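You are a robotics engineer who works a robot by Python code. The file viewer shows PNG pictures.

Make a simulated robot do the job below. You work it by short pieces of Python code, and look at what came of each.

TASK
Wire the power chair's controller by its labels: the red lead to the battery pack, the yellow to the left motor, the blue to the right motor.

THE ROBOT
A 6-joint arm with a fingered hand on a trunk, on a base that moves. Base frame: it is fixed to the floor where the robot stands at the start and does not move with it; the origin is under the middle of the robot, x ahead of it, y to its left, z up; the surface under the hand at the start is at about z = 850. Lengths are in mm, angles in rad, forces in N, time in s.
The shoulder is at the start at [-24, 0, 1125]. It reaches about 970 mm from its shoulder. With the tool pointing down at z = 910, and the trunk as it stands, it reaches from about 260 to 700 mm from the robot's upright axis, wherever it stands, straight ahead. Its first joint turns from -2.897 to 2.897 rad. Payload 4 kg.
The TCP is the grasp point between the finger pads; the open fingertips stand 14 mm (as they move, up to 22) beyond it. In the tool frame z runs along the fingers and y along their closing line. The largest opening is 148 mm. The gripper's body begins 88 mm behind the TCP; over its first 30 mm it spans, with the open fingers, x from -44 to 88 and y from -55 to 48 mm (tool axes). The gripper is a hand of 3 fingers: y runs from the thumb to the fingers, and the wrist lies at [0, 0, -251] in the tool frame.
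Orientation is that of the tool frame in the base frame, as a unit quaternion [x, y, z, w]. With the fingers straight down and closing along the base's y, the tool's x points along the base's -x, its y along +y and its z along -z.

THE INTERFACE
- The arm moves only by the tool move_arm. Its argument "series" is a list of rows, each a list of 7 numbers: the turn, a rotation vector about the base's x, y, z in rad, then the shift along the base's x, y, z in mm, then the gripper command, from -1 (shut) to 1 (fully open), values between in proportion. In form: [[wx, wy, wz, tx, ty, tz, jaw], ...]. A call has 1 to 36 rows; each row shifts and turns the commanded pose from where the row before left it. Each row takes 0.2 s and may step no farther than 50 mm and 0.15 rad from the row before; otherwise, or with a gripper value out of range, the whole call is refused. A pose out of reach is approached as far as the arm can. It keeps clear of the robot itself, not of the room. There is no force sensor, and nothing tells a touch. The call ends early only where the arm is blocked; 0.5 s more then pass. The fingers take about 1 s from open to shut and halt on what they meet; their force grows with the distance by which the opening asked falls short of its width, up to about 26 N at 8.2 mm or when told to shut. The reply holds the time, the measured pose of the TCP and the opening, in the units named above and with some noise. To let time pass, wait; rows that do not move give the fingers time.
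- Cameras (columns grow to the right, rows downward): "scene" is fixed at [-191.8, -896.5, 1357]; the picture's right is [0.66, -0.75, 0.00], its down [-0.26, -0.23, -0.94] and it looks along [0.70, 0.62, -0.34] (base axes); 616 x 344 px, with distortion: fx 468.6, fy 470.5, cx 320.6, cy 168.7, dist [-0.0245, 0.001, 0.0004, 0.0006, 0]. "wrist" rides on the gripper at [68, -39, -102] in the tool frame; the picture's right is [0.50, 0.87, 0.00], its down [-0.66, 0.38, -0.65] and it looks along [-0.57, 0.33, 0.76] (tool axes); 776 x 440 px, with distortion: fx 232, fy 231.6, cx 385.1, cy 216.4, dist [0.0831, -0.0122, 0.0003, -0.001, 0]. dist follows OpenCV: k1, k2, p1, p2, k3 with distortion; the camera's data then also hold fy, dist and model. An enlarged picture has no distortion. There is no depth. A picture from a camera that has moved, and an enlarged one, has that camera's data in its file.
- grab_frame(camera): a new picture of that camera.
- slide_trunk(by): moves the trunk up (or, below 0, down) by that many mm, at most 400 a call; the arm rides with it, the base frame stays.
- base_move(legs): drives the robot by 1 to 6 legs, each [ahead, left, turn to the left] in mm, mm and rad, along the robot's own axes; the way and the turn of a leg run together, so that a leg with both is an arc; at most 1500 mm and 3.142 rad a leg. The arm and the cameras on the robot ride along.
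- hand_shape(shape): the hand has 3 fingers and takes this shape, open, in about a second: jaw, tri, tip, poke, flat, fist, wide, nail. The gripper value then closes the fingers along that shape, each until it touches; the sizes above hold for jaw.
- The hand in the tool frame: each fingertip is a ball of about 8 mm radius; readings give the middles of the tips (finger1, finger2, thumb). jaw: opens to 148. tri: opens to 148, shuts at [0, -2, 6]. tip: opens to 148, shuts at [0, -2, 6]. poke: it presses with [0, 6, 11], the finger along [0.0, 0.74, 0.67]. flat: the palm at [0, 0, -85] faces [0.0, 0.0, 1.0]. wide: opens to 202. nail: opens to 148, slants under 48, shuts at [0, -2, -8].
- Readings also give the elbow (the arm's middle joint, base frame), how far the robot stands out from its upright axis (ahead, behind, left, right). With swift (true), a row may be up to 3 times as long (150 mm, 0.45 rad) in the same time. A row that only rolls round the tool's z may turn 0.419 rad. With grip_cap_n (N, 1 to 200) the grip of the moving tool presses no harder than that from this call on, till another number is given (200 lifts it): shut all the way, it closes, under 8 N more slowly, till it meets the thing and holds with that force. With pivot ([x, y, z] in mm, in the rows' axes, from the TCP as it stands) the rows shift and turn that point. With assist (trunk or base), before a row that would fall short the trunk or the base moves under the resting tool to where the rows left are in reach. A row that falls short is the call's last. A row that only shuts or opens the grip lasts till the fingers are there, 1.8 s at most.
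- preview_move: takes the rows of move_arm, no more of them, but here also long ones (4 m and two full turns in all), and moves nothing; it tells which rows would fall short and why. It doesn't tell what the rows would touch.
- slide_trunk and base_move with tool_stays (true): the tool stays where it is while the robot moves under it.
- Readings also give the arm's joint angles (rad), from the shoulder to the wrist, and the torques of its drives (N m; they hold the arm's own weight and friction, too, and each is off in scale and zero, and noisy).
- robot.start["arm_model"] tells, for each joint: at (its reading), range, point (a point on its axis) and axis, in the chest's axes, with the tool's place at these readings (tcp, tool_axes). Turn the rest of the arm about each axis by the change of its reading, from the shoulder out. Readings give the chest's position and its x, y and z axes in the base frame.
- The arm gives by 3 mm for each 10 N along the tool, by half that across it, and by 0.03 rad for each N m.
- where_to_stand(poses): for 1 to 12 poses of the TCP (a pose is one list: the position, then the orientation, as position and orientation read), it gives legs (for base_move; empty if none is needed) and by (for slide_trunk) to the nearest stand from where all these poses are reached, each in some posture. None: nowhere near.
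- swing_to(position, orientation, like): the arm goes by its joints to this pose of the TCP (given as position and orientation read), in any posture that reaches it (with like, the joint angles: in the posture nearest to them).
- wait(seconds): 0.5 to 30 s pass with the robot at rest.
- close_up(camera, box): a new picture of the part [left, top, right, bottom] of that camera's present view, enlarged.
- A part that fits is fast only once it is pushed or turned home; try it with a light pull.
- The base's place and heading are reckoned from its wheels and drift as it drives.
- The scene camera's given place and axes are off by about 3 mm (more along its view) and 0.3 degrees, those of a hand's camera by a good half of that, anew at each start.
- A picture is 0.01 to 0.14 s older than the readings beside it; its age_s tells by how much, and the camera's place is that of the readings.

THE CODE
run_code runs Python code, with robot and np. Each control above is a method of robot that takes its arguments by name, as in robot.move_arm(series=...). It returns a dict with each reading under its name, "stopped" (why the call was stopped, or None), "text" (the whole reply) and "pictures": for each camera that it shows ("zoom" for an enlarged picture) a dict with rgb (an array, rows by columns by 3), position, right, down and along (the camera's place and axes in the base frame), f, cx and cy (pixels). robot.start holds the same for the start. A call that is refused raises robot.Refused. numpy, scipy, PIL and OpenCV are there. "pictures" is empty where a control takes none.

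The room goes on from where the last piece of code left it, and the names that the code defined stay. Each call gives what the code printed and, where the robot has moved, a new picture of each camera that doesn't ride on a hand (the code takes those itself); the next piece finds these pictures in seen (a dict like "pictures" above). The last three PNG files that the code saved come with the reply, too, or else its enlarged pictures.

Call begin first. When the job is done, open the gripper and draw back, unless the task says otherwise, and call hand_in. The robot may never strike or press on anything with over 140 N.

Request:
begin()

```text
The code runs in /workdir/runs/start0.
time_s: 0.0
position: [209.0, -411.8, 1149.5]
orientation: [0.0, 1.0, -0.001, 0.0]
width: 148.2
shape: jaw
fingertips: [[70.4, 40.2, 6.2], [-70.3, 40.5, 5.7], [0.2, -82.0, 5.1]]
joint angles: [1.129, 0.202, 0.0, 1.641, 0.127, 1.244, -2.737]
joint torques: [1.33, -10.1, -1.82, -9.07, 0.11, 0.11, 0.41]
elbow: [71.8, -98.5, 1473.2]
trunk travel left (down, up): [-275.0, 42.0]
robot x, y, heading: [-1.4, 1.0, -0.005]
stands out: [292.0, 278.0, 357.0, 503.0]
chest position: [-53.9, 1.3, 1129.1]
chest axes: [[0.9912, 0.0, -0.1322], [0.0, 1.0, 0.0], [0.1322, 0.0, 0.9912]]
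at 0 s; pictures: scene
```

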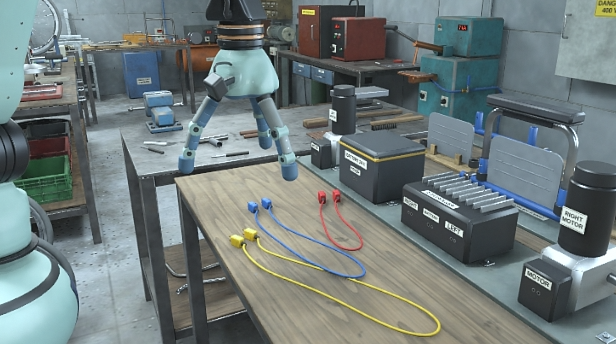

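```python
from PIL import Image
import cv2
print(robot.start.keys())
print(robot.start['arm_model'])
r=robot.grab_frame(camera='wrist')
p=r['pictures']['wrist']
print({k:v for k,v in p.items() if k!='rgb'})
Image.fromarray(p['rgb']).save('w.png')
r=robot.close_up(camera='scene',box=[290,80,616,344])
p=r['pictures']['zoom']
print({k:v for k,v in p.items() if k!='rgb'}, p['rgb'].shape)
Image.fromarray(p['rgb']).save('z1.png')
r=robot.close_up(camera='scene',box=[200,170,380,290])
Image.fromarray(r['pictures']['zoom']['rgb']).save('z2.png')
```

```text
dict_keys(['stopped', 'text', 'time_s', 'position', 'orientation', 'width', 'shape', 'fingertips', 'joint angles', 'joint torques', 'elbow', 'trunk travel left (down, up)', 'robot x, y, heading', 'stands out', 'chest position', 'chest axes', 'pictures', 'arm_model'])
{'at': [1.12888, 0.20176, 0.0, 1.63974, 0.12671, 1.24529, -2.7372], 'range': [[-2.86234, 2.86234], [-1.46608, 2.05949], [0.0, 0.0], [0.03491, 2.56563], [-2.86234, 2.86234], [-2.00713, 2.00713], [-3.00197, 3.00197]], 'point': [[30.0, 0.0, -167.5], [30.0, 0.0, 0.0], [39.6, -20.3, 110.0], [78.0, -101.5, 359.2], [127.9, -207.0, 366.3], [224.8, -411.7, 303.4], [234.1, -411.7, 234.0]], 'axis': [[0.0, 0.0, -1.0], [0.9039, 0.4277, 0.0], [0.0, 0.0, 0.0], [0.9039, 0.4277, 0.0], [0.4121, -0.871, -0.2674], [0.9111, 0.3937, 0.1218], [0.1326, -0.0001, -0.9912]], 'slides': [False, False, False, False, False, False, False], 'tcp': [258.0, -411.7, 54.9], 'tool_axes': [[-0.9912, -0.0002, -0.1326], [-0.0002, 1.0, -0.0002], [0.1326, -0.0001, -0.9912]]}
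{'position': array([ 140.8, -450.6, 1252.4]), 'right': array([-5.001e-01,  8.660e-01,  2.000e-04]), 'down': array([0.6556, 0.3784, 0.6535]), 'along': array([ 0.5658,  0.3269, -0.7569]), 'f': 232.0, 'cx': 385.1, 'cy': 216.4, 'fy': 231.6, 'dist': array([ 0.0831, -0.0122,  0.0003, -0.001 ,  0.    ]), 'model': 'radial', 'age_s': 0.093}
{'position': array([-191.8, -896.5, 1357. ]), 'right': array([ 0.6617, -0.7498,  0.    ]), 'down': array([-0.2576, -0.2273, -0.9392]), 'along': array([ 0.7042,  0.6214, -0.3435]), 'f': 610.6, 'cx': 189.2, 'cy': 116.3, 'age_s': 0.077} (346, 616, 3)
at 0 s; pictures: w.png, z1.png, z2.png
```

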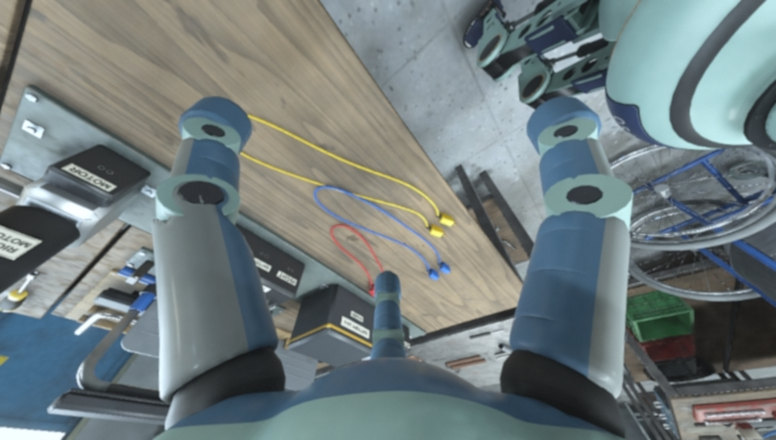

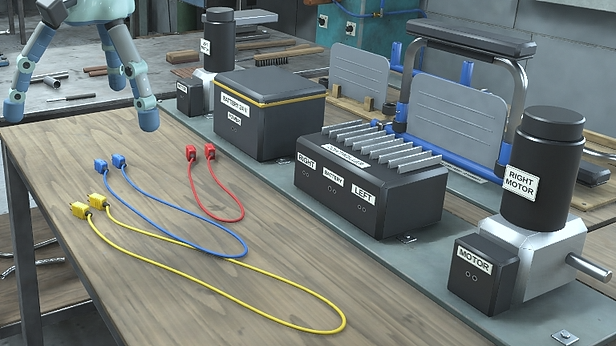

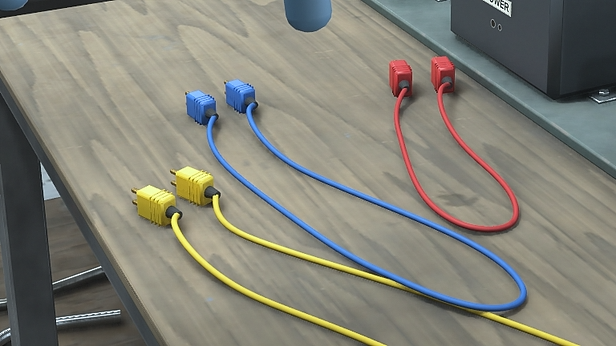

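```python
def zoom(cam,box,name):
    r=robot.close_up(camera=cam,box=box)
    p=r['pictures']['zoom']
    Image.fromarray(p['rgb']).save(name)
    return p
Z={}
Z['ctrl']=zoom('scene',[395,185,495,245],'z1.png')
Z['yel']=zoom('scene',[215,190,315,255],'z2.png')
Z['bat']=zoom('scene',[295,130,395,190],'z3.png')
```

```text
at 0 s; pictures: z1.png, z2.png, z3.png
```

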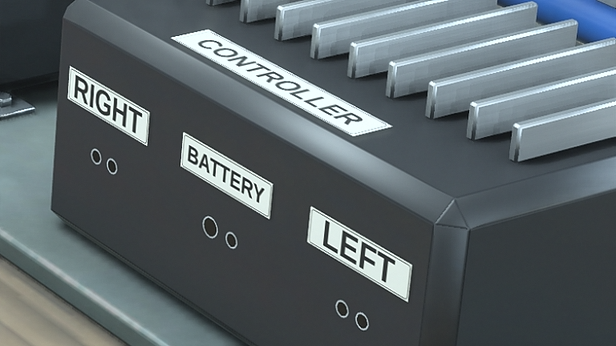

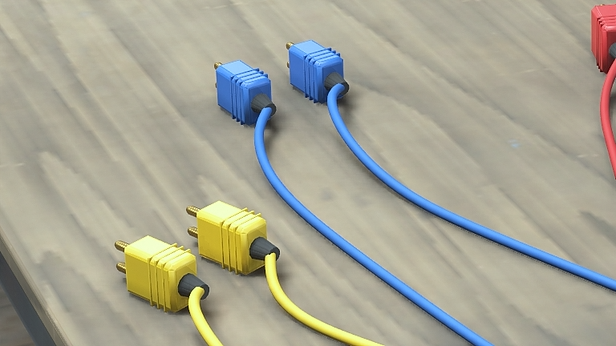

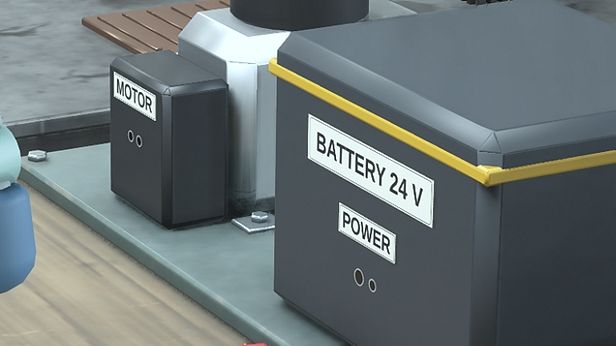

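```python
helpers = r'''
import numpy as np, cv2
from PIL import Image, ImageDraw
from scipy.spatial.transform import Rotation as Rot
def ray(p,u,v):
    f=p['f']; fy=p.get('fy',f)
    if 'dist' in p and p['dist'] is not None:
        K=np.array([[f,0,p['cx']],[0,fy,p['cy']],[0,0,1.]])
        x,y=cv2.undistortPointsIter(np.array([[[u,v]]],float),K,np.array(p['dist'],float),None,None,(cv2.TERM_CRITERIA_COUNT|cv2.TERM_CRITERIA_EPS,100,1e-10)).ravel()
    else:
        x=(u-p['cx'])/f; y=(v-p['cy'])/fy
    d=np.array(p['along'])+x*np.array(p['right'])+y*np.array(p['down'])
    return np.array(p['position'],float), d/np.linalg.norm(d)
def onz(p,u,v,z):
    o,d=ray(p,u,v); return o+d*(z-o[2])/d[2]
def onplane(p,u,v,P,n):
    o,d=ray(p,u,v); return o+d*((np.array(P)-o)@n)/(d@n)
def proj(p,X):
    X=np.atleast_2d(np.array(X,float))-np.array(p['position'])
    c=np.stack([X@np.array(p['right']),X@np.array(p['down']),X@np.array(p['along'])],1)
    x=c[:,0]/c[:,2]; y=c[:,1]/c[:,2]
    if 'dist' in p and p['dist'] is not None:
        k1,k2,p1,p2,k3=p['dist']; r2=x*x+y*y; s=1+k1*r2+k2*r2**2+k3*r2**3
        x,y=x*s+2*p1*x*y+p2*(r2+2*x*x), y*s+p1*(r2+2*y*y)+2*p2*x*y
    return np.stack([p['cx']+p['f']*x,p['cy']+p.get('fy',p['f'])*y],1)
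def tri(obs):
    A=np.zeros((3,3));b=np.zeros(3);R=[]
    for p,u,v in obs:
        o,d=ray(p,u,v);M=np.eye(3)-np.outer(d,d);A+=M;b+=M@o;R.append((o,M))
    X=np.linalg.solve(A,b)
    return X,[round(float(np.linalg.norm(M@(X-o))),2) for o,M in R]
'''
open('helpers.py','w').write(helpers)
exec(helpers)
np.set_printoptions(precision=2,suppress=True,linewidth=160)
S0=robot.start['pictures']['scene']
p=Z['yel']
for n,(u,v) in dict(y1=(160,272),y2=(230,238),b1=(243,92),b2=(315,70)).items(): print(n,onz(p,u,v,862))
for n,(u,v) in dict(r1=(322,197),r2=(337,196)).items(): print(n,onz(S0,u,v,862))
for n,(u,v) in dict(tcorner=(175,178),tnear=(272,343),yloop=(438,328),bloop=(365,272),rloop=(360,245),plate1=(297,160),plate2=(556,343)).items(): print(n,onz(S0,u,v,850))
for n,(u,v) in dict(ctrl_bl=(402,220),ctrl_br=(466,265),bat_bl=(339,181),bat_br=(376,205),rm_bl=(518,301),rm_br=(549,323),lm_bl=(311,163),lm_br=(321,170)).items(): print(n,onz(S0,u,v,858))
```

```text
y1 [ 362.48 -166.6   862.  ]
y2 [ 400.28 -165.64  862.  ]
b1 [499.16 -59.38 862.  ]
b2 [538.57 -66.12 862.  ]
r1 [ 662.93 -147.19  862.  ]
r2 [ 694.25 -172.68  862.  ]
tcorner [498.39 294.49 850.  ]
tnear [ 203.16 -446.28  850.  ]
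yloop [ 407.31 -624.35  850.  ]
bloop [ 463.1 -435.2  850. ]
rloop [ 542.35 -363.36  850.  ]
plate1 [858.54 134.78 850.  ]
plate2 [ 496.88 -782.05  850.  ]
ctrl_bl [ 693.39 -374.77  858.  ]
ctrl_br [ 605.88 -578.71  858.  ]
bat_bl [ 789.04 -101.98  858.  ]
bat_br [ 722.97 -278.47  858.  ]
rm_bl [ 555.17 -700.13  858.  ]
rm_br [ 528.73 -760.47  858.  ]
lm_bl [850.56  64.35 858.  ]
lm_br [823.3   -2.39 858.  ]
at 0 s; pictures: none, as the robot has not moved
```

```python
ims=[]
for sh in ['jaw','tri','tip','nail']:
    r=robot.hand_shape(shape=sh)
    print(sh,r['width'],r['fingertips'])
    for g in [0,-0.4,-0.6,-0.8,-1]:
        r=robot.move_arm(series=[[0,0,0,0,0,0,g]])
        print('  ',g,r['width'],r['fingertips'],r['time_s'])
        if g==-0.6:
            ims.append(robot.grab_frame(camera='wrist')['pictures']['wrist']['rgb'])
print(r['text'])
Image.fromarray(np.vstack([np.hstack(ims[:2]),np.hstack(ims[2:])])).save('w.png')
```

```text
jaw 148.2 [[70.4, 40.2, 6.2], [-70.3, 40.5, 5.7], [0.2, -82.0, 5.1]]
   0 73.4 [[39.0, 22.0, 6.0], [-38.7, 22.3, 5.7], [0.1, -44.6, 6.3]] 3.2
   -0.4 43.3 [[24.5, 14.0, 5.7], [-25.1, 14.2, 6.7], [0.1, -29.8, 5.8]] 4.5
   -0.6 27.6 [[18.1, 11.8, 6.0], [-17.5, 11.3, 5.7], [0.1, -22.0, 5.4]] 5.8
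   -0.8 13.0 [[10.3, 7.2, 5.5], [-10.5, 7.0, 5.0], [-1.3, -15.0, 6.4]] 6.8
   -1 0.0 [[4.6, 4.8, 5.8], [-5.5, 3.8, 5.8], [-0.2, -5.3, 6.3]] 8.0
tri 138.0 [[66.6, 38.1, 8.0], [-67.3, 37.6, 8.8], [0.2, -74.7, 9.6]]
   0 73.2 [[37.9, 22.0, 5.5], [-38.4, 21.4, 5.6], [-0.4, -45.3, 6.4]] 11.1
   -0.4 44.6 [[24.7, 15.2, 5.4], [-24.7, 14.4, 5.7], [0.7, -30.5, 6.1]] 12.2
   -0.6 28.7 [[17.9, 10.1, 5.1], [-17.9, 10.7, 5.4], [-0.4, -22.6, 4.8]] 13.6
   -0.8 13.1 [[10.7, 5.2, 3.7], [-9.9, 5.4, 3.9], [-0.4, -13.1, 4.7]] 14.8
   -1 0.1 [[6.3, 2.9, 5.7], [-5.1, 2.6, 6.4], [0.1, -8.2, 5.9]] 15.7
tip 136.7 [[67.2, 38.1, 7.9], [-67.0, 38.5, 8.0], [0.0, -76.6, 8.1]]
   0 71.1 [[36.4, 22.1, 5.7], [-37.0, 22.0, 5.8], [-0.1, -43.8, 6.6]] 18.9
   -0.4 42.5 [[25.1, 13.4, 5.3], [-24.6, 14.8, 6.1], [0.6, -29.2, 6.0]] 20.2
   -0.6 28.6 [[19.1, 11.2, 5.6], [-19.0, 10.4, 5.7], [0.5, -22.6, 6.1]] 21.3
   -0.8 15.3 [[12.5, 6.7, 4.7], [-12.9, 7.0, 4.9], [0.0, -14.4, 6.0]] 22.4
   -1 0.0 [[5.2, 4.5, 6.0], [-4.8, 4.3, 4.9], [0.0, -5.1, 6.7]] 23.5
nail 136.7 [[65.7, 38.1, 9.0], [-66.7, 37.6, 8.2], [0.2, -75.5, 8.2]]
   0 71.5 [[37.2, 21.0, 5.8], [-36.0, 21.2, 6.1], [-0.4, -44.2, 4.0]] 26.7
   -0.4 39.8 [[20.3, 12.5, -10.4], [-21.4, 11.4, -11.3], [0.0, -29.1, -8.6]] 28.0
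   -0.6 28.9 [[19.4, 11.0, -8.1], [-18.3, 10.7, -9.2], [0.6, -23.7, -8.6]] 29.3
   -0.8 14.4 [[11.2, 6.8, -9.6], [-11.2, 6.4, -8.9], [-0.2, -15.9, -8.7]] 30.5
   -1 0.0 [[5.9, 3.0, -9.1], [-4.2, 3.9, -8.7], [0.0, -6.3, -8.5]] 31.6
time_s: 31.6
position: [209.0, -411.8, 1149.5]
orientation: [0.0, 1.0, -0.001, 0.0]
width: 0.0
shape: nail
fingertips: [[5.9, 3.0, -9.1], [-4.2, 3.9, -8.7], [0.0, -6.3, -8.5]]
joint angles: [1.129, 0.202, 0.0, 1.641, 0.127, 1.244, -2.737]
joint torques: [1.32, -9.62, -1.8, -9.17, 0.07, 0.0, 0.42]
elbow: [71.8, -98.5, 1473.2]
joints allow a turn about the tool's z of: [5.76, -0.175]
trunk travel left (down, up): [-275.0, 42.0]
robot x, y, heading: [-1.4, 1.0, -0.005]
stands out: [267.0, 278.0, 357.0, 474.0]
chest position: [-53.9, 1.3, 1129.1]
chest axes: [[0.9912, 0.0, -0.1322], [0.0, 1.0, 0.0], [0.1322, 0.0, 0.9912]]
at 32 s; pictures: scene, w.png
```

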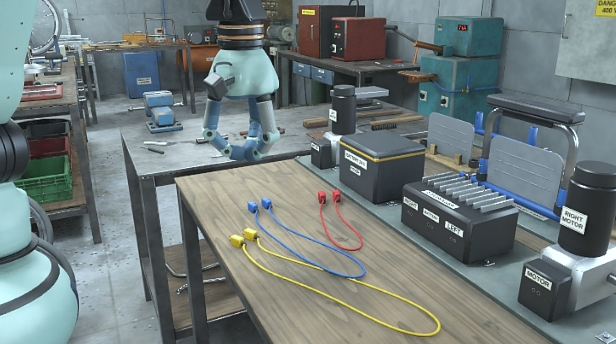

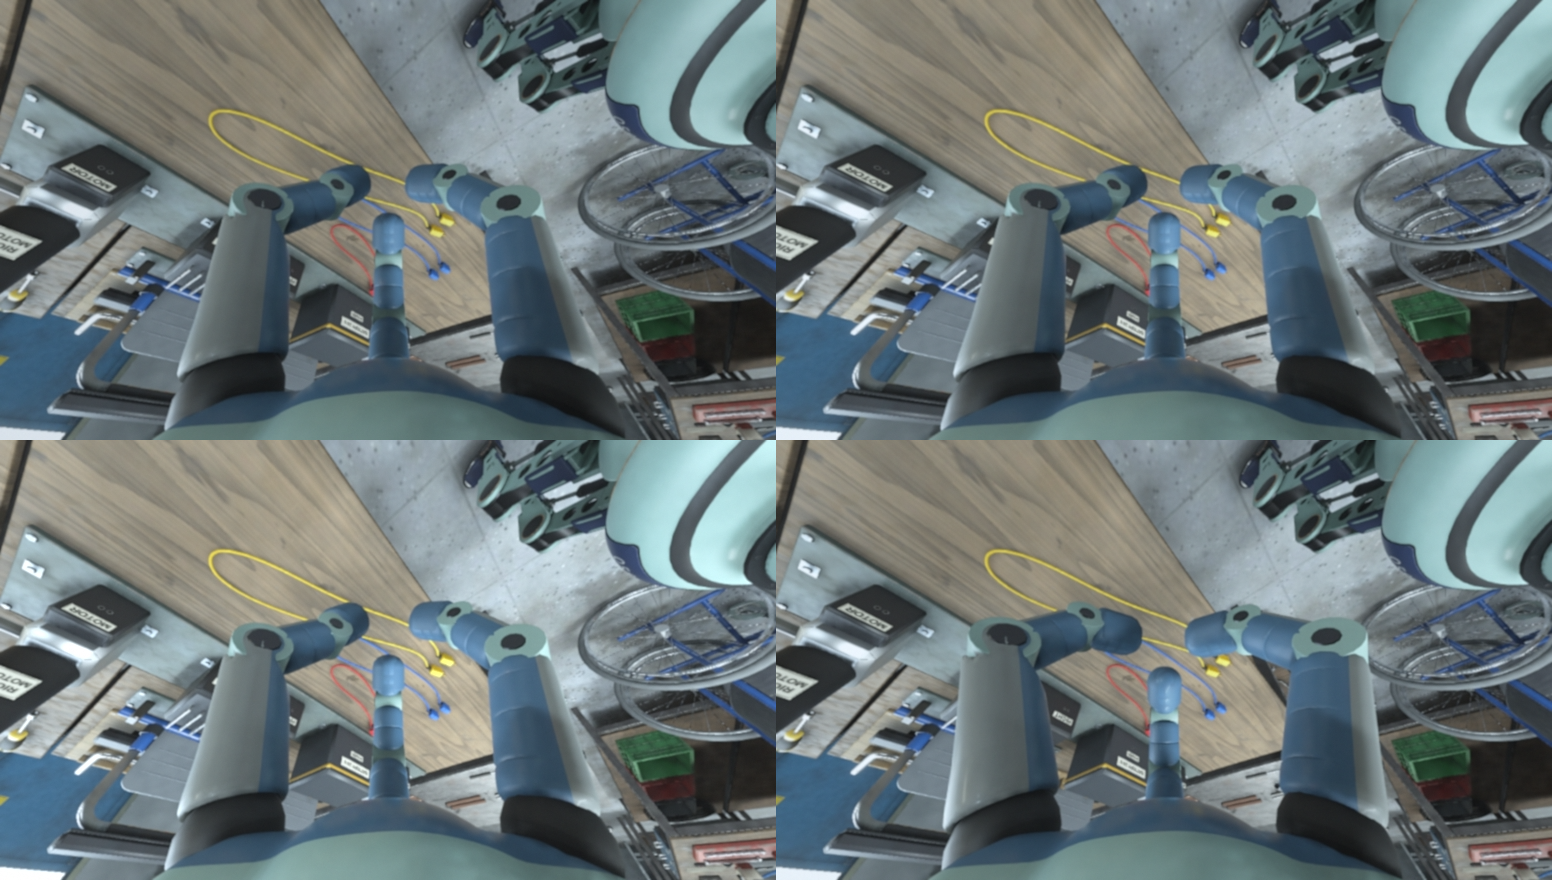

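```python
h2=r'''
ST={}
def upd(r):
    if 'position' in r:
        ST['p']=np.array(r['position'],float); ST['R']=Rot.from_quat(r['orientation']); ST['r']=r
    return r
def show(r=None):
    r=r or ST['r']
    print('t',r['time_s'],'pos',r['position'],'q',r['orientation'],'w',r['width'],'stop',r['stopped'])
    print('  tips',r['fingertips'],'J',r['joint angles'],'base',r['robot x, y, heading'],'trunk',r['trunk travel left (down, up)'])
def rows_to(p0,R0,p1,R1,g,step=40,astep=0.12,nmin=1):
    dp=np.array(p1,float)-p0; w=(R1*R0.inv()).as_rotvec()
    n=int(max(nmin,np.ceil(np.linalg.norm(dp)/step),np.ceil(np.linalg.norm(w)/astep)))
    return [list(map(float,[*(w/n),*(dp/n),g]))]*n
def goto(p1,R1=None,g=None,step=40,astep=0.12,nmin=1,**kw):
    if g is None: g=ST['g']
    ST['g']=g
    if R1 is None: R1=ST['R']
    rows=rows_to(ST['p'],ST['R'],p1,R1,g,step,astep,nmin)
    for i in range(0,len(rows),36):
        r=upd(robot.move_arm(series=rows[i:i+36],**kw))
        if r['stopped']: print('STOPPED',r['stopped']); break
    e=ST['p']-np.array(p1); a=(ST['R']*R1.inv()).magnitude()
    if np.linalg.norm(e)>2.5 or a>0.02: print('goto err',e,round(a,3))
    return r
def grip(g,n=1,**kw):
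    ST['g']=g
    return upd(robot.move_arm(series=[[0,0,0,0,0,0,g]]*n,**kw))
def wrist(name=None):
    r=robot.grab_frame(camera='wrist'); p=r['pictures']['wrist']
    p['tcp']=ST['p'].copy(); p['R']=ST['R']
    if name: Image.fromarray(p['rgb']).save(name)
    return p
def zoom(cam,box,name=None):
    r=robot.close_up(camera=cam,box=[float(b) for b in box])
    p=r['pictures']['zoom']; p['tcp']=ST['p'].copy(); p['R']=ST['R']
    if name: Image.fromarray(p['rgb']).save(name)
    return p
def Rdown(yaw):
    return Rot.from_euler('z',yaw)*Rot.from_quat([0,1,0,0])
'''
open('helpers2.py','w').write(h2)
exec(h2)
upd(robot.hand_shape(shape='jaw')); ST['g']=1
for yaw in [0,-0.5,0.5]:
    print(yaw,robot.preview_move(series=rows_to(ST['p'],ST['R'],[380,-165,1000],Rdown(yaw),1)+[[0,0,0,0,0,-40,1]]*3)['text'])
```

```text
0 every row is in reach
fingertips at the last pose, as now bent (base frame): [[314.0, -127.0, 872.0], [445.0, -128.0, 872.0], [380.0, -241.0, 872.0]]
-0.5 every row is in reach
fingertips at the last pose, as now bent (base frame): [[340.0, -100.0, 872.0], [455.0, -164.0, 872.0], [343.0, -232.0, 872.0]]
0.5 every row is in reach
fingertips at the last pose, as now bent (base frame): [[304.0, -163.0, 872.0], [419.0, -101.0, 872.0], [416.0, -232.0, 872.0]]
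at 33 s; pictures: scene
```

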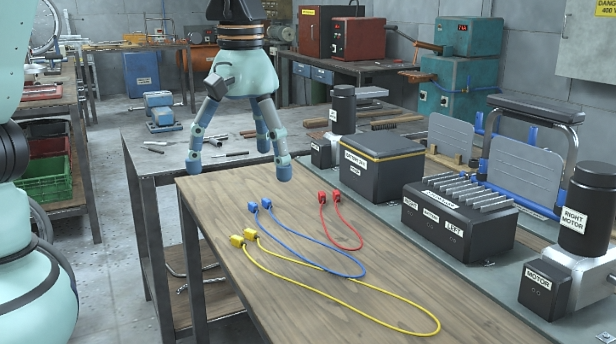

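```python
goto([360,-190,1000],Rdown(-0.5)); show()
goto([360,-190,910]); show()
W1=wrist('w.png')
c=proj(W1,[380,-166,862])[0]; print(c)
Z1=zoom('wrist',[c[0]-90,c[1]-55,c[0]+90,c[1]+55],'z1.png')
```

```text
t 34.8 pos [359.2, -190.0, 999.5] q [0.246, 0.969, 0.0, 0.001] w 147.2 stop None
  tips [[71.1, 40.7, 5.7], [-69.5, 40.5, 6.1], [-0.4, -82.3, 6.2]] J [0.482, 0.211, 0.0, 2.025, 0.089, 0.791, -1.614] base [-1.5, 1.0, -0.005] trunk [-275.0, 42.0]
t 35.8 pos [359.7, -189.0, 911.0] q [0.246, 0.969, 0.001, 0.001] w 147.2 stop None
  tips [[71.1, 40.7, 5.7], [-69.5, 40.5, 6.1], [-0.4, -82.3, 6.2]] J [0.471, 0.386, 0.0, 2.08, 0.12, 0.56, -1.644] base [-1.4, 1.0, -0.005] trunk [-275.0, 42.0]
[416.21 184.04]
at 36 s; pictures: scene, w.png, z1.png
```

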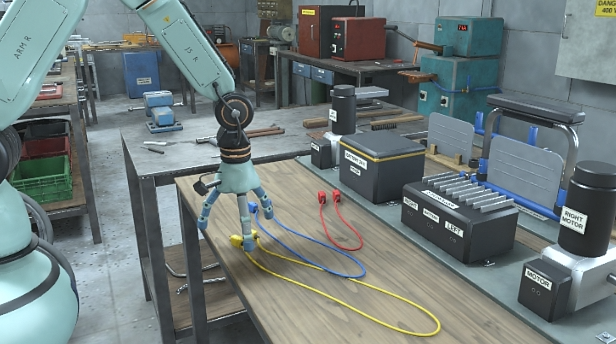

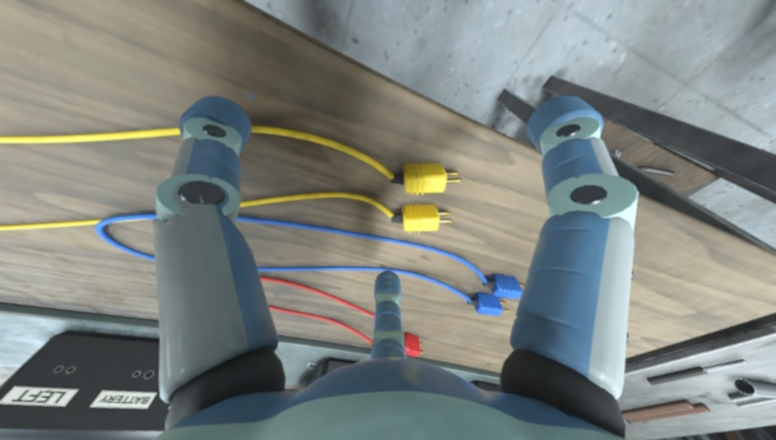

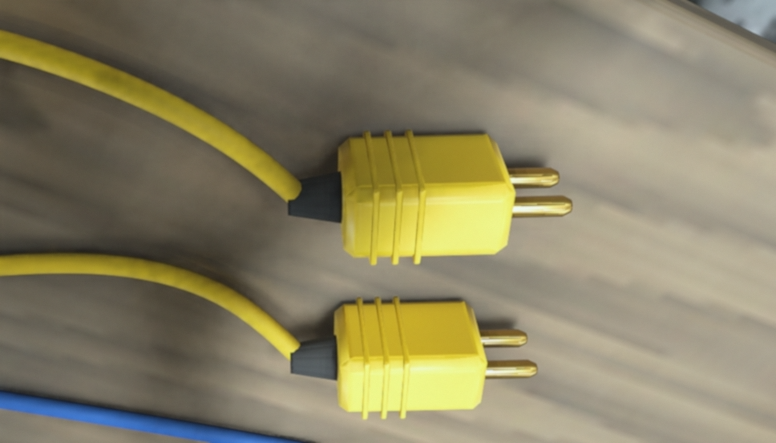

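```python
p=Z['yel']
for n,a,b in [('y1 up',(570,206),(117,244)),('y1 lo',(557,177),(119,266)),('y2 up',(535,368),(189,210)),('y2 lo',(525,337),(191,231))]:
    print(n,tri([(Z1,*a),(p,*b)]))
goto([380,-170,905],Rdown(1.05)); show()
W2=wrist('w.png')
c=proj(W2,[380,-166,862])[0]; print(c)
Z2=zoom('wrist',[c[0]-90,c[1]-55,c[0]+90,c[1]+55],'z1.png')
goto([380,-170,905],Rdown(-2.1)); show()
W3=wrist()
c=proj(W3,[380,-166,862])[0]; print(c)
Z3=zoom('wrist',[c[0]-90,c[1]-55,c[0]+90,c[1]+55],'z2.png')
```

```text
y1 up (array([ 372.83, -131.26,  860.4 ]), [4.05, 4.05])
y1 lo (array([ 373.09, -131.06,  849.68]), [3.93, 3.93])
y2 up (array([ 411.05, -131.02,  862.49]), [4.32, 4.32])
y2 lo (array([ 411.78, -130.57,  851.69]), [4.17, 4.17])
goto err [ 0.8 -0.8 -0.7] 0.073
t 38.9 pos [380.8, -170.8, 904.3] q [-0.47, 0.883, -0.003, -0.005] w 147.2 stop None
  tips [[71.1, 40.7, 5.7], [-69.5, 40.5, 6.1], [-0.4, -82.3, 6.2]] J [0.4, 0.415, 0.0, 2.044, 0.075, 0.564, -3.009] base [-1.4, 1.0, -0.005] trunk [-275.0, 42.0]
[387.42 169.31]
goto err [ 2.6 -0.5 -0.8] 0.003
t 44.5 pos [382.6, -170.5, 904.2] q [0.867, 0.499, 0.0, 0.0] w 147.2 stop None
  tips [[71.1, 40.7, 5.7], [-69.5, 40.5, 6.1], [-0.4, -82.3, 6.2]] J [0.403, 0.415, 0.0, 2.04, 0.096, 0.569, 0.045] base [-1.4, 1.0, -0.005] trunk [-275.0, 42.0]
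[382.16 159.17]
at 44 s; pictures: scene, w.png, z1.png, z2.png
```

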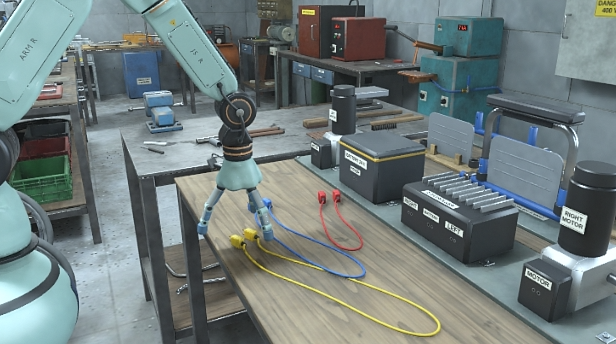

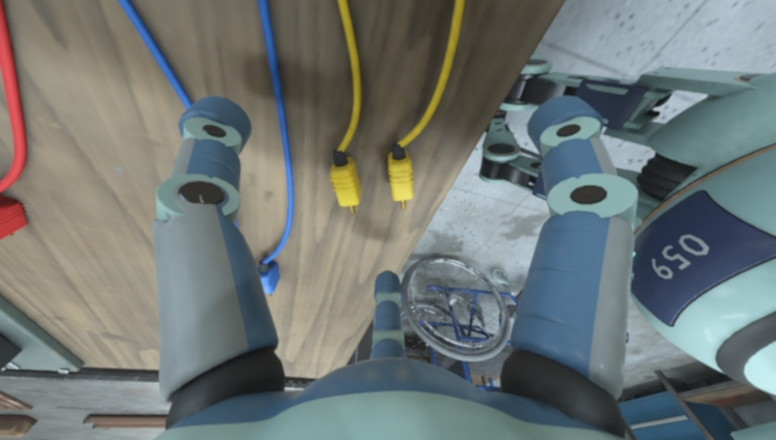

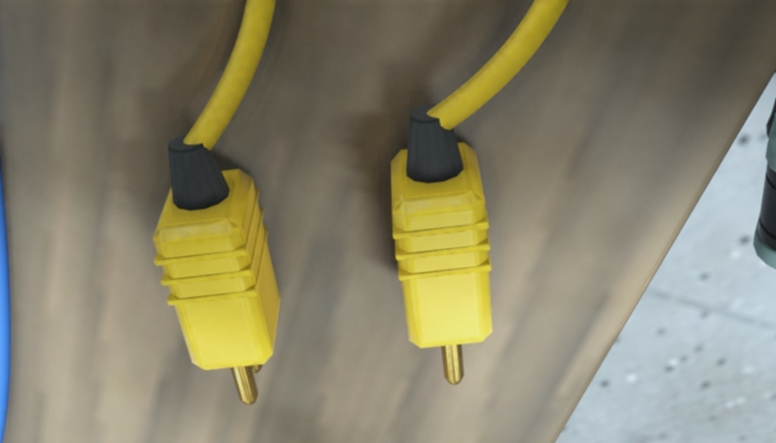

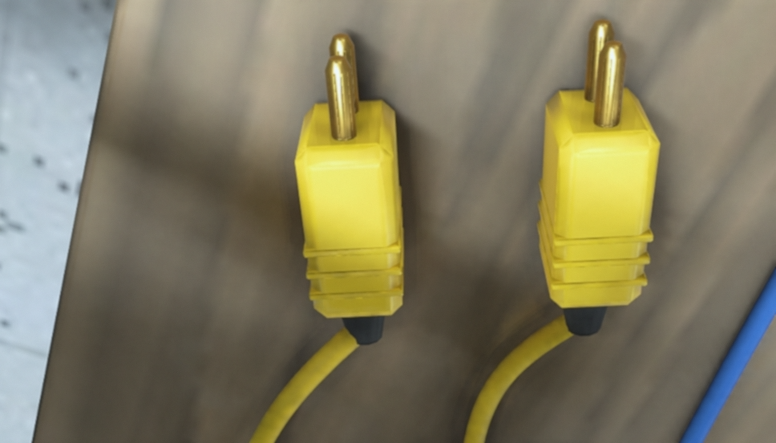

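```python
pts={'up1':[(Z1,563,206),(Z2,454,375),(Z3,338,67)],
'lo1':[(Z1,550,177),(Z3,342,44)],
'up2':[(Z1,529,368),(Z2,247,395),(Z3,614,52)],
'lo2':[(Z1,519,337),(Z3,601,31)],
'upbase1':[(Z1,508,206),(Z3,343,131)],
'boot1':[(Z1,290,200),(Z2,426,120)],
'boot2':[(Z1,292,360),(Z2,187,147)],
}
for k,v in pts.items(): print(k,tri(v))
for z in [868,872,876]:
    print(z,[onz(Z3,u,v,z) for u,v in [(298,162),(393,162),(315,310),(400,310)]])
    print(z,[onz(Z1,u,v,z) for u,v in [(345,200),(511,195),(505,250),(345,250)]])
for W in (W1,W2,W3):
    Rm=W['R'].inv()
    print(Rm.apply(W['position']-W['tcp']),Rm.apply(W['along']),Rm.apply(W['right']))
```

```text
up1 (array([ 371.31, -137.79,  870.77]), [0.54, 1.74, 2.18])
lo1 (array([ 372.61, -137.75,  859.38]), [1.2, 1.2])
up2 (array([ 410.16, -135.61,  870.79]), [0.67, 1.56, 2.17])
lo2 (array([ 411.37, -135.77,  859.93]), [1.22, 1.22])
upbase1 (array([ 372.95, -147.36,  869.09]), [1.03, 1.03])
boot1 (array([ 372.88, -185.68,  867.29]), [0.07, 0.07])
boot2 (array([ 410.83, -183.84,  867.69]), [0.15, 0.15])
868 [array([ 366.42, -153.48,  868.  ]), array([ 381.13, -153.52,  868.  ]), array([ 367.41, -180.3 ,  868.  ]), array([ 382.14, -180.32,  868.  ])]
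868 [array([ 372.17, -175.91,  868.  ]), array([ 370.45, -146.31,  868.  ]), array([ 382.34, -145.09,  868.  ]), array([ 383.02, -175.03,  868.  ])]
872 [array([ 366.88, -151.72,  872.  ]), array([ 381.17, -151.75,  872.  ]), array([ 367.85, -177.77,  872.  ]), array([ 382.15, -177.79,  872.  ])]
872 [array([ 369.7 , -176.37,  872.  ]), array([ 368.03, -147.59,  872.  ]), array([ 379.59, -146.41,  872.  ]), array([ 380.25, -175.52,  872.  ])]
876 [array([ 367.34, -149.96,  876.  ]), array([ 381.21, -149.99,  876.  ]), array([ 368.28, -175.24,  876.  ]), array([ 382.17, -175.27,  876.  ])]
876 [array([ 367.23, -176.84,  876.  ]), array([ 365.6 , -148.87,  876.  ]), array([ 376.83, -147.73,  876.  ]), array([ 377.48, -176.02,  876.  ])]
[  65.93  -40.05 -102.39] [-0.57  0.33  0.76] [ 0.5   0.87 -0.  ]
[  66.24  -39.02 -103.41] [-0.57  0.33  0.76] [0.5  0.87 0.  ]
[  68.22  -39.63 -104.2 ] [-0.57  0.32  0.76] [0.5  0.87 0.  ]
at 44 s; pictures: none, as the robot has not moved
```

```python
np.set_printoptions(precision=3,suppress=True,linewidth=160)
for i in range(5):
    r=robot.grab_frame(camera='wrist'); p=r['pictures']['wrist']
    print(list(r.keys()) if i==0 else '',p['position'],p['along'],p['right'])
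print(r['text'])
for i in range(5):
    r=robot.wait(seconds=0.5); print(r['position'],r['orientation'],r['joint angles'],r['chest position'],r['robot x, y, heading'])
    r=robot.grab_frame(camera='wrist'); p=r['pictures']['wrist']
    print('    ',p['position'],p['along'],p['right'])
```

```text
['stopped', 'text', 'taken', 'pictures'] [ 382.6  -91.6 1008.4] [-0.004 -0.653 -0.757] [ 1.    -0.003 -0.002]
 [ 382.6  -91.6 1008.4] [-0.004 -0.653 -0.757] [ 1.    -0.003 -0.002]
 [ 382.6  -91.6 1008.4] [-0.004 -0.653 -0.757] [ 1.    -0.003 -0.002]
 [ 382.6  -91.6 1008.4] [-0.004 -0.653 -0.757] [ 1.    -0.003 -0.002]
 [ 382.6  -91.6 1008.4] [-0.004 -0.653 -0.757] [ 1.    -0.003 -0.002]
taken
[382.7, -170.6, 904.2] [0.867, 0.499, -0.001, -0.001] [0.405, 0.415, 0.0, 2.04, 0.098, 0.569, 0.042] [-53.9, 1.3, 1129.1] [-1.4, 1.0, -0.005]
     [ 383.3  -91.5 1007. ] [-0.004 -0.653 -0.757] [ 1.    -0.003 -0.003]
[382.7, -170.6, 904.2] [0.867, 0.499, -0.001, -0.001] [0.405, 0.415, 0.0, 2.04, 0.098, 0.569, 0.042] [-53.9, 1.3, 1129.1] [-1.4, 1.0, -0.005]
     [ 383.3  -91.5 1007. ] [-0.004 -0.653 -0.757] [ 1.    -0.002 -0.003]
[382.7, -170.6, 904.2] [0.866, 0.5, -0.001, -0.001] [0.405, 0.415, 0.0, 2.04, 0.098, 0.569, 0.042] [-53.9, 1.3, 1129.1] [-1.4, 1.0, -0.005]
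     [ 383.3  -91.5 1007. ] [-0.004 -0.653 -0.757] [ 1.    -0.002 -0.003]
[382.7, -170.6, 904.2] [0.866, 0.5, -0.001, -0.001] [0.405, 0.415, 0.0, 2.04, 0.098, 0.569, 0.042] [-53.9, 1.3, 1129.1] [-1.4, 1.0, -0.005]
     [ 383.3  -91.4 1007. ] [-0.004 -0.653 -0.757] [ 1.    -0.002 -0.003]
[382.7, -170.6, 904.2] [0.866, 0.5, -0.001, -0.001] [0.405, 0.415, 0.0, 2.04, 0.098, 0.569, 0.042] [-53.9, 1.3, 1129.1] [-1.4, 1.0, -0.005]
     [ 383.3  -91.4 1007. ] [-0.004 -0.653 -0.757] [ 1.    -0.002 -0.003]
at 47 s; pictures: scene
```

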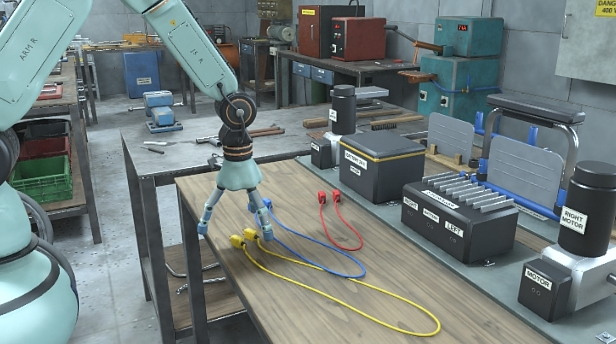

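```python
def settle(s=0.5): return upd(robot.wait(seconds=s))
def zoomat(X,hw=90,name=None,W=None):
    W=W or wrist()
    c=proj(W,X)[0]; hh=hw*440/776
    c=[np.clip(c[0],hw,776-hw),np.clip(c[1],hh,440-hh)]
    return zoom('wrist',[c[0]-hw,c[1]-hh,c[0]+hw,c[1]+hh],name)
settle()
Z3=zoomat([390,-160,865],70)
goto([380,-170,930])
goto([500,-70,920],Rdown(-0.9)); settle(); show()
ZB1=zoomat([530,-62,865],80,'z1.png')
goto([640,-150,940],Rdown(-1.1)); goto([650,-150,925]); settle(); show()
WR1=wrist('w.png')
ZR1=zoomat([685,-160,865],80,'z2.png')
```

```text
goto err [ 0.3 -1.  -3.8] 0.01
t 51.0 pos [499.8, -71.3, 916.2] q [0.433, 0.901, 0.002, -0.002] w 147.2 stop None
  tips [[71.1, 40.7, 5.7], [-69.5, 40.5, 6.1], [-0.4, -82.3, 6.2]] J [0.138, 0.55, 0.0, 1.703, 0.031, 0.763, -0.834] base [-1.4, 1.0, -0.005] trunk [-275.0, 42.0]
goto err [0.6 3.1 3.4] 0.003
goto err [-0.4 -2.1 -1.6] 0.002
t 53.6 pos [649.6, -151.9, 923.6] q [0.521, 0.853, 0.0, 0.001] w 147.2 stop None
  tips [[71.1, 40.7, 5.7], [-69.5, 40.5, 6.1], [-0.4, -82.3, 6.2]] J [0.223, 0.981, 0.0, 0.813, 0.031, 1.216, -0.705] base [-1.4, 1.0, -0.005] trunk [-275.0, 42.0]
at 54 s; pictures: scene, z1.png, w.png, z2.png
```

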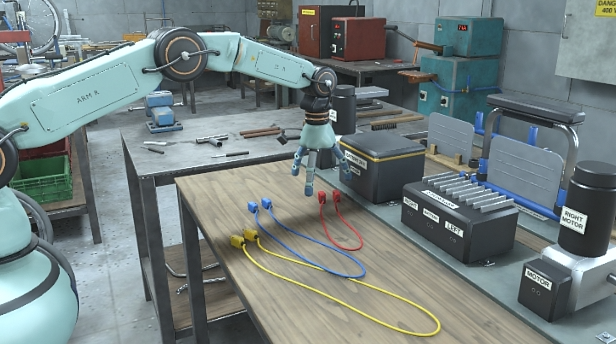

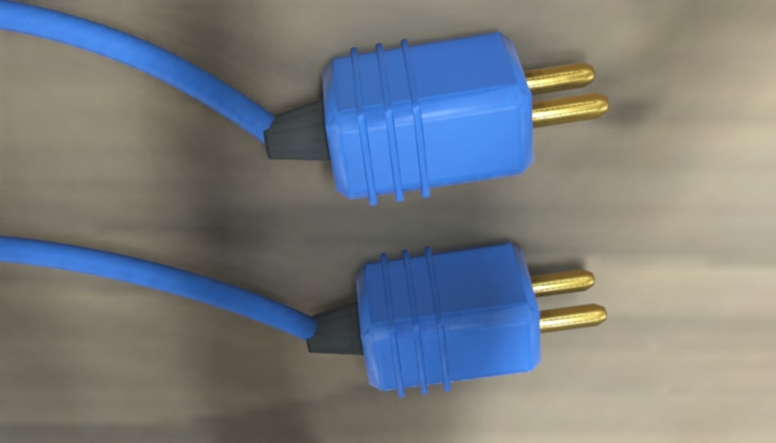

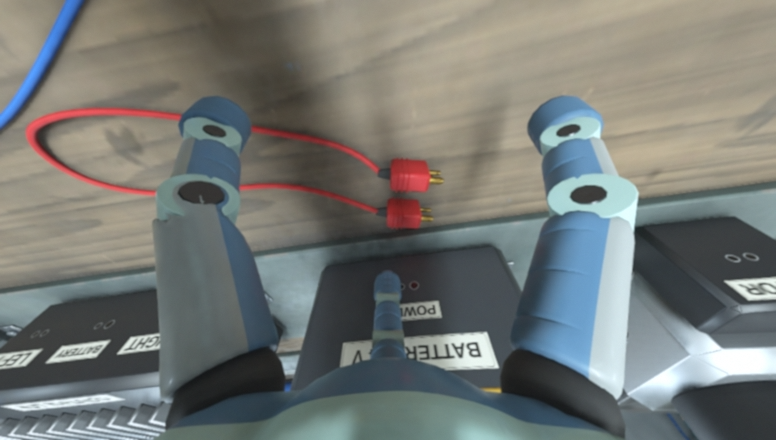

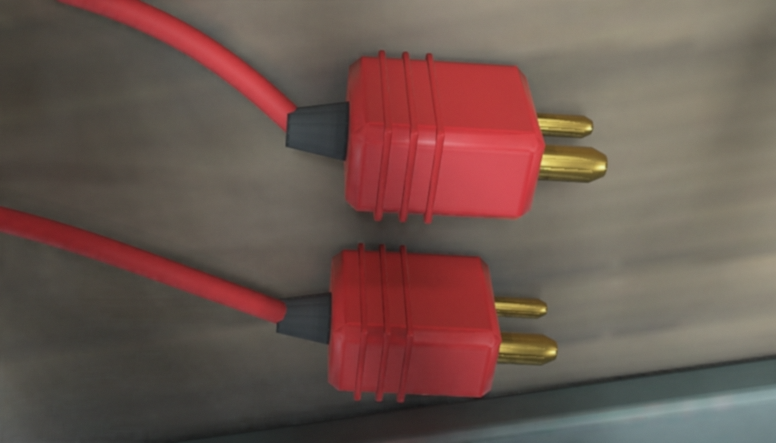

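```python
h3=r'''
from scipy.optimize import least_squares
AM=robot.start['arm_model']
IDX=[0,1,3,4,5,6]
def chest(r=None):
    r=r or ST['r']
    return np.array(r['chest position'],float), np.array(r['chest axes'],float).T
def fk(q,ch=None,pts=False):
    c,C=ch or chest()
    T=np.eye(4); P=[]
    for i in IDX:
        P.append(c+C@(T[:3,:3]@np.array(AM['point'][i])+T[:3,3]))
        ax=np.array(AM['axis'][i],float); ax/=np.linalg.norm(ax); pt=np.array(AM['point'][i],float)
        Rm=Rot.from_rotvec(ax*(q[i]-AM['at'][i])).as_matrix()
        A=np.eye(4);A[:3,:3]=Rm;A[:3,3]=pt-Rm@pt
        T=T@A
    p=T[:3,:3]@np.array(AM['tcp'])+T[:3,3]; Rt=T[:3,:3]@np.array(AM['tool_axes']).T
    out=(c+C@p, Rot.from_matrix(C@Rt))
    return out+(P,) if pts else out
def ik(p,R,q0,ch=None):
    q0=np.array(q0,float); lo=np.array([AM['range'][i][0] for i in IDX]); hi=np.array([AM['range'][i][1] for i in IDX])
    def f(x):
        q=q0.copy(); q[IDX]=x; a,b=fk(q,ch)
        return np.r_[a-p,300*(b*R.inv()).as_rotvec()]
    s=least_squares(f,np.clip(q0[IDX],lo+1e-3,hi-1e-3),bounds=(lo,hi))
    q=q0.copy(); q[IDX]=s.x
    return q,float(np.linalg.norm(s.fun))
def Rgrasp(yaw,th,top='thumb'):
    # tool pointing along heading yaw, tilted th from the vertical; named finger on top
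    a=np.array([np.cos(yaw),np.sin(yaw),0]); t=np.array([0,0,1.])
    z=a*np.sin(th)-t*np.cos(th); d=a*np.cos(th)+t*np.sin(th)
    y=-d; x=np.cross(y,z); R=Rot.from_matrix(np.stack([x,y,z],1))
    if top=='f1': R=R*Rot.from_euler('z',-2*np.pi/3)
    if top=='f2': R=R*Rot.from_euler('z',2*np.pi/3)
    return R
def sync():
    ST['cp']=ST['p'].copy(); ST['cR']=ST['R']
def goto(p1,R1=None,g=None,step=40,astep=0.12,nmin=1,quiet=False,**kw):
    if g is None: g=ST['g']
    ST['g']=g
    if R1 is None: R1=ST['cR']
    p1=np.array(p1,float)
    rows=rows_to(ST['cp'],ST['cR'],p1,R1,g,step,astep,nmin)
    for i in range(0,len(rows),36):
        r=upd(robot.move_arm(series=rows[i:i+36],**kw))
        if r['stopped']:
            print('STOPPED',r['stopped']); sync(); return r
    ST['cp']=p1.copy(); ST['cR']=R1
    e=ST['p']-p1; a=(ST['R']*R1.inv()).magnitude()
    if not quiet and (np.linalg.norm(e)>3 or a>0.02): print('goto err',e,round(a,3))
    if np.linalg.norm(e)>15 or a>0.06: print(r['text']); sync()
    return r
'''
open('helpers3.py','w').write(h3); exec(h3); sync()
q=np.array(ST['r']['joint angles']); a,b=fk(q); print(a,ST['p'],(b*ST['R'].inv()).magnitude())
print(Rgrasp(0,1,'f1').apply([.866,.5,0]))
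YN=-0.376; n=np.array([np.cos(YN),np.sin(YN),0]); m=np.array([-np.sin(YN),np.cos(YN),0]); up=np.array([0,0,1.])
def NM(N,M,z): return n*N+m*M+up*z
def toNM(P): return np.array([P@n,P@m,P[2]])
th=np.radians(55)
for top in ['thumb','f1']:
  for M in [340,100,-130,-190,-250,-480]:
    R=Rgrasp(YN,th,top); P=NM(770,M,900)
    sols=[]
    for j5,j6 in [(0,.5),(1.5,.5),(-1.5,.5),(1.5,-.5),(-1.5,-.5),(0,-.5)]:
        for j7 in [-2,0,2]:
            qq,e=ik(P,R,[0.3,0.6,0,1.4,j5,j6,j7])
            if e<1 and not any(np.abs(qq-s).max()<0.05 for s in sols): sols.append(qq)
    print(top,M,[np.round(s,2).tolist() for s in sols])
```

```text
[ 649.701 -148.647  923.049] [ 649.6 -151.9  923.6] 0.0012486425270314798
[ 0.54  -0.     0.841]
thumb 340 [[-0.16, 1.15, 0.0, 0.85, -1.33, 0.46, -1.53], [-0.16, 1.15, 0.0, 0.85, 1.81, -0.46, 1.62]]
thumb 100 [[0.19, 0.91, 0.0, 1.39, -2.61, 0.27, -0.39], [0.19, 0.91, 0.0, 1.39, 0.53, -0.27, 2.76]]
thumb -130 [[0.58, 0.94, 0.0, 1.37, -0.71, -0.31, -2.51], [0.58, 0.94, 0.0, 1.37, 2.44, 0.31, 0.63]]
thumb -190 [[0.67, 0.98, 0.0, 1.29, -0.99, -0.34, -2.28], [0.67, 0.98, 0.0, 1.29, 2.15, 0.34, 0.86]]
thumb -250 [[0.76, 1.04, 0.0, 1.18, -1.26, -0.38, -2.05], [0.76, 1.04, 0.0, 1.18, 1.88, 0.38, 1.09]]
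thumb -480 []
f1 340 [[-0.16, 1.15, 0.0, 0.85, 1.81, -0.45, -0.48], [-0.16, 1.15, 0.0, 0.85, -1.33, 0.46, 2.66]]
f1 100 [[0.19, 0.91, 0.0, 1.39, 0.53, -0.27, 0.66], [0.19, 0.91, 0.0, 1.39, -2.61, 0.27, -2.48]]
f1 -130 [[0.58, 0.94, 0.0, 1.37, 2.44, 0.31, -1.47], [0.58, 0.94, 0.0, 1.37, -0.71, -0.31, 1.67]]
f1 -190 [[0.67, 0.98, 0.0, 1.29, 2.15, 0.34, -1.24], [0.67, 0.98, 0.0, 1.29, -0.99, -0.34, 1.91]]
f1 -250 [[0.76, 1.04, 0.0, 1.18, 1.88, 0.38, -1.01], [0.76, 1.04, 0.0, 1.18, -1.26, -0.38, 2.14]]
f1 -480 []
at 54 s; pictures: none, as the robot has not moved
```

```python
def swing(P,R,q0):
    qq,e=ik(np.array(P,float),R,q0); print('ik',qq.round(2),round(e,2))
    r=upd(robot.swing_to(position=list(map(float,P)),orientation=list(map(float,R.as_quat())),like=list(map(float,qq))))
    settle(); sync(); ST['cp']=np.array(P,float); ST['cR']=R; show(); return r
goto([600,-140,1000]); goto([520,-130,1120])
RS=Rgrasp(YN,th,'f1')
swing(NM(640,100,1100),RS,[0.2,0.5,0,1.6,0,-0.4,1.0])
goto(NM(700,100,960),g=0); settle(); show()
WA=wrist('w.png')
```

```text
ik [ 0.15  0.3   0.    1.89  0.97 -0.21  0.23] 0.0
t 58.9 pos [632.7, -142.2, 1100.8] q [0.884, 0.064, 0.417, 0.201] w 147.2 stop None
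  tips [[71.1, 40.7, 5.7], [-69.5, 40.5, 6.1], [-0.4, -82.3, 6.2]] J [0.148, 0.297, 0.0, 1.888, 0.972, -0.211, 0.236] base [-1.4, 1.0, -0.005] trunk [-275.0, 42.0]
t 60.9 pos [687.3, -164.2, 960.7] q [0.884, 0.064, 0.417, 0.201] w 72.8 stop None
  tips [[37.4, 22.2, 6.1], [-38.6, 22.0, 5.8], [0.0, -45.2, 5.7]] J [0.171, 0.663, 0.0, 1.719, 0.463, -0.354, 0.749] base [-1.4, 1.0, -0.005] trunk [-275.0, 42.0]
at 61 s; pictures: scene, w.png
```

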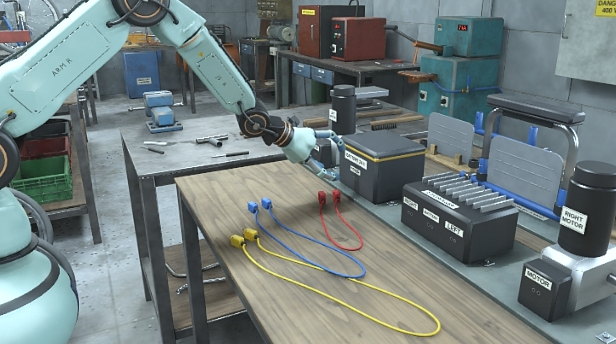

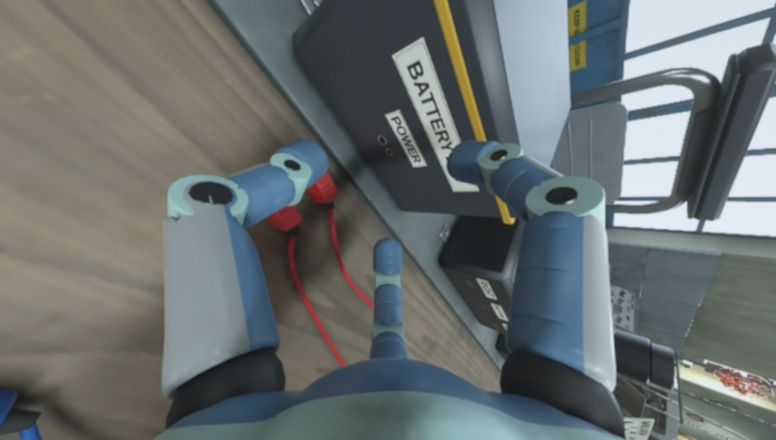

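```python
def mosaic(ps,name,cols=2,sc=1.0):
    ims=[(p['rgb'] if isinstance(p,dict) else p) for p in ps]
    h=max(i.shape[0] for i in ims); w=max(i.shape[1] for i in ims)
    rows=(len(ims)+cols-1)//cols; M=np.zeros((rows*h,cols*w,3),np.uint8)
    for k,i in enumerate(ims): M[(k//cols)*h:(k//cols)*h+i.shape[0],(k%cols)*w:(k%cols)*w+i.shape[1]]=i
    if sc!=1: M=cv2.resize(M,None,fx=sc,fy=sc,interpolation=cv2.INTER_AREA)
    Image.fromarray(M).save(name)
Xb,e=tri([(WA,385,146),(WR1,408,286)]); print(Xb,e,toNM(Xb))
VB=[]
for P in [(700,100,960),(740,100,945),(720,50,945),(720,150,945)]:
    goto(NM(*P),g=0.4); settle()
    VB.append(zoomat(Xb,65))
mosaic(VB,'z1.png')
```

```text
[ 746.29  -190.475  912.56 ] [1.16, 1.16] [764.098  96.871 912.56 ]
goto err [-5.525  3.816  4.6  ] 0.022
goto err [ 1.618  2.365 -1.   ] 0.005
at 68 s; pictures: scene, z1.png
```

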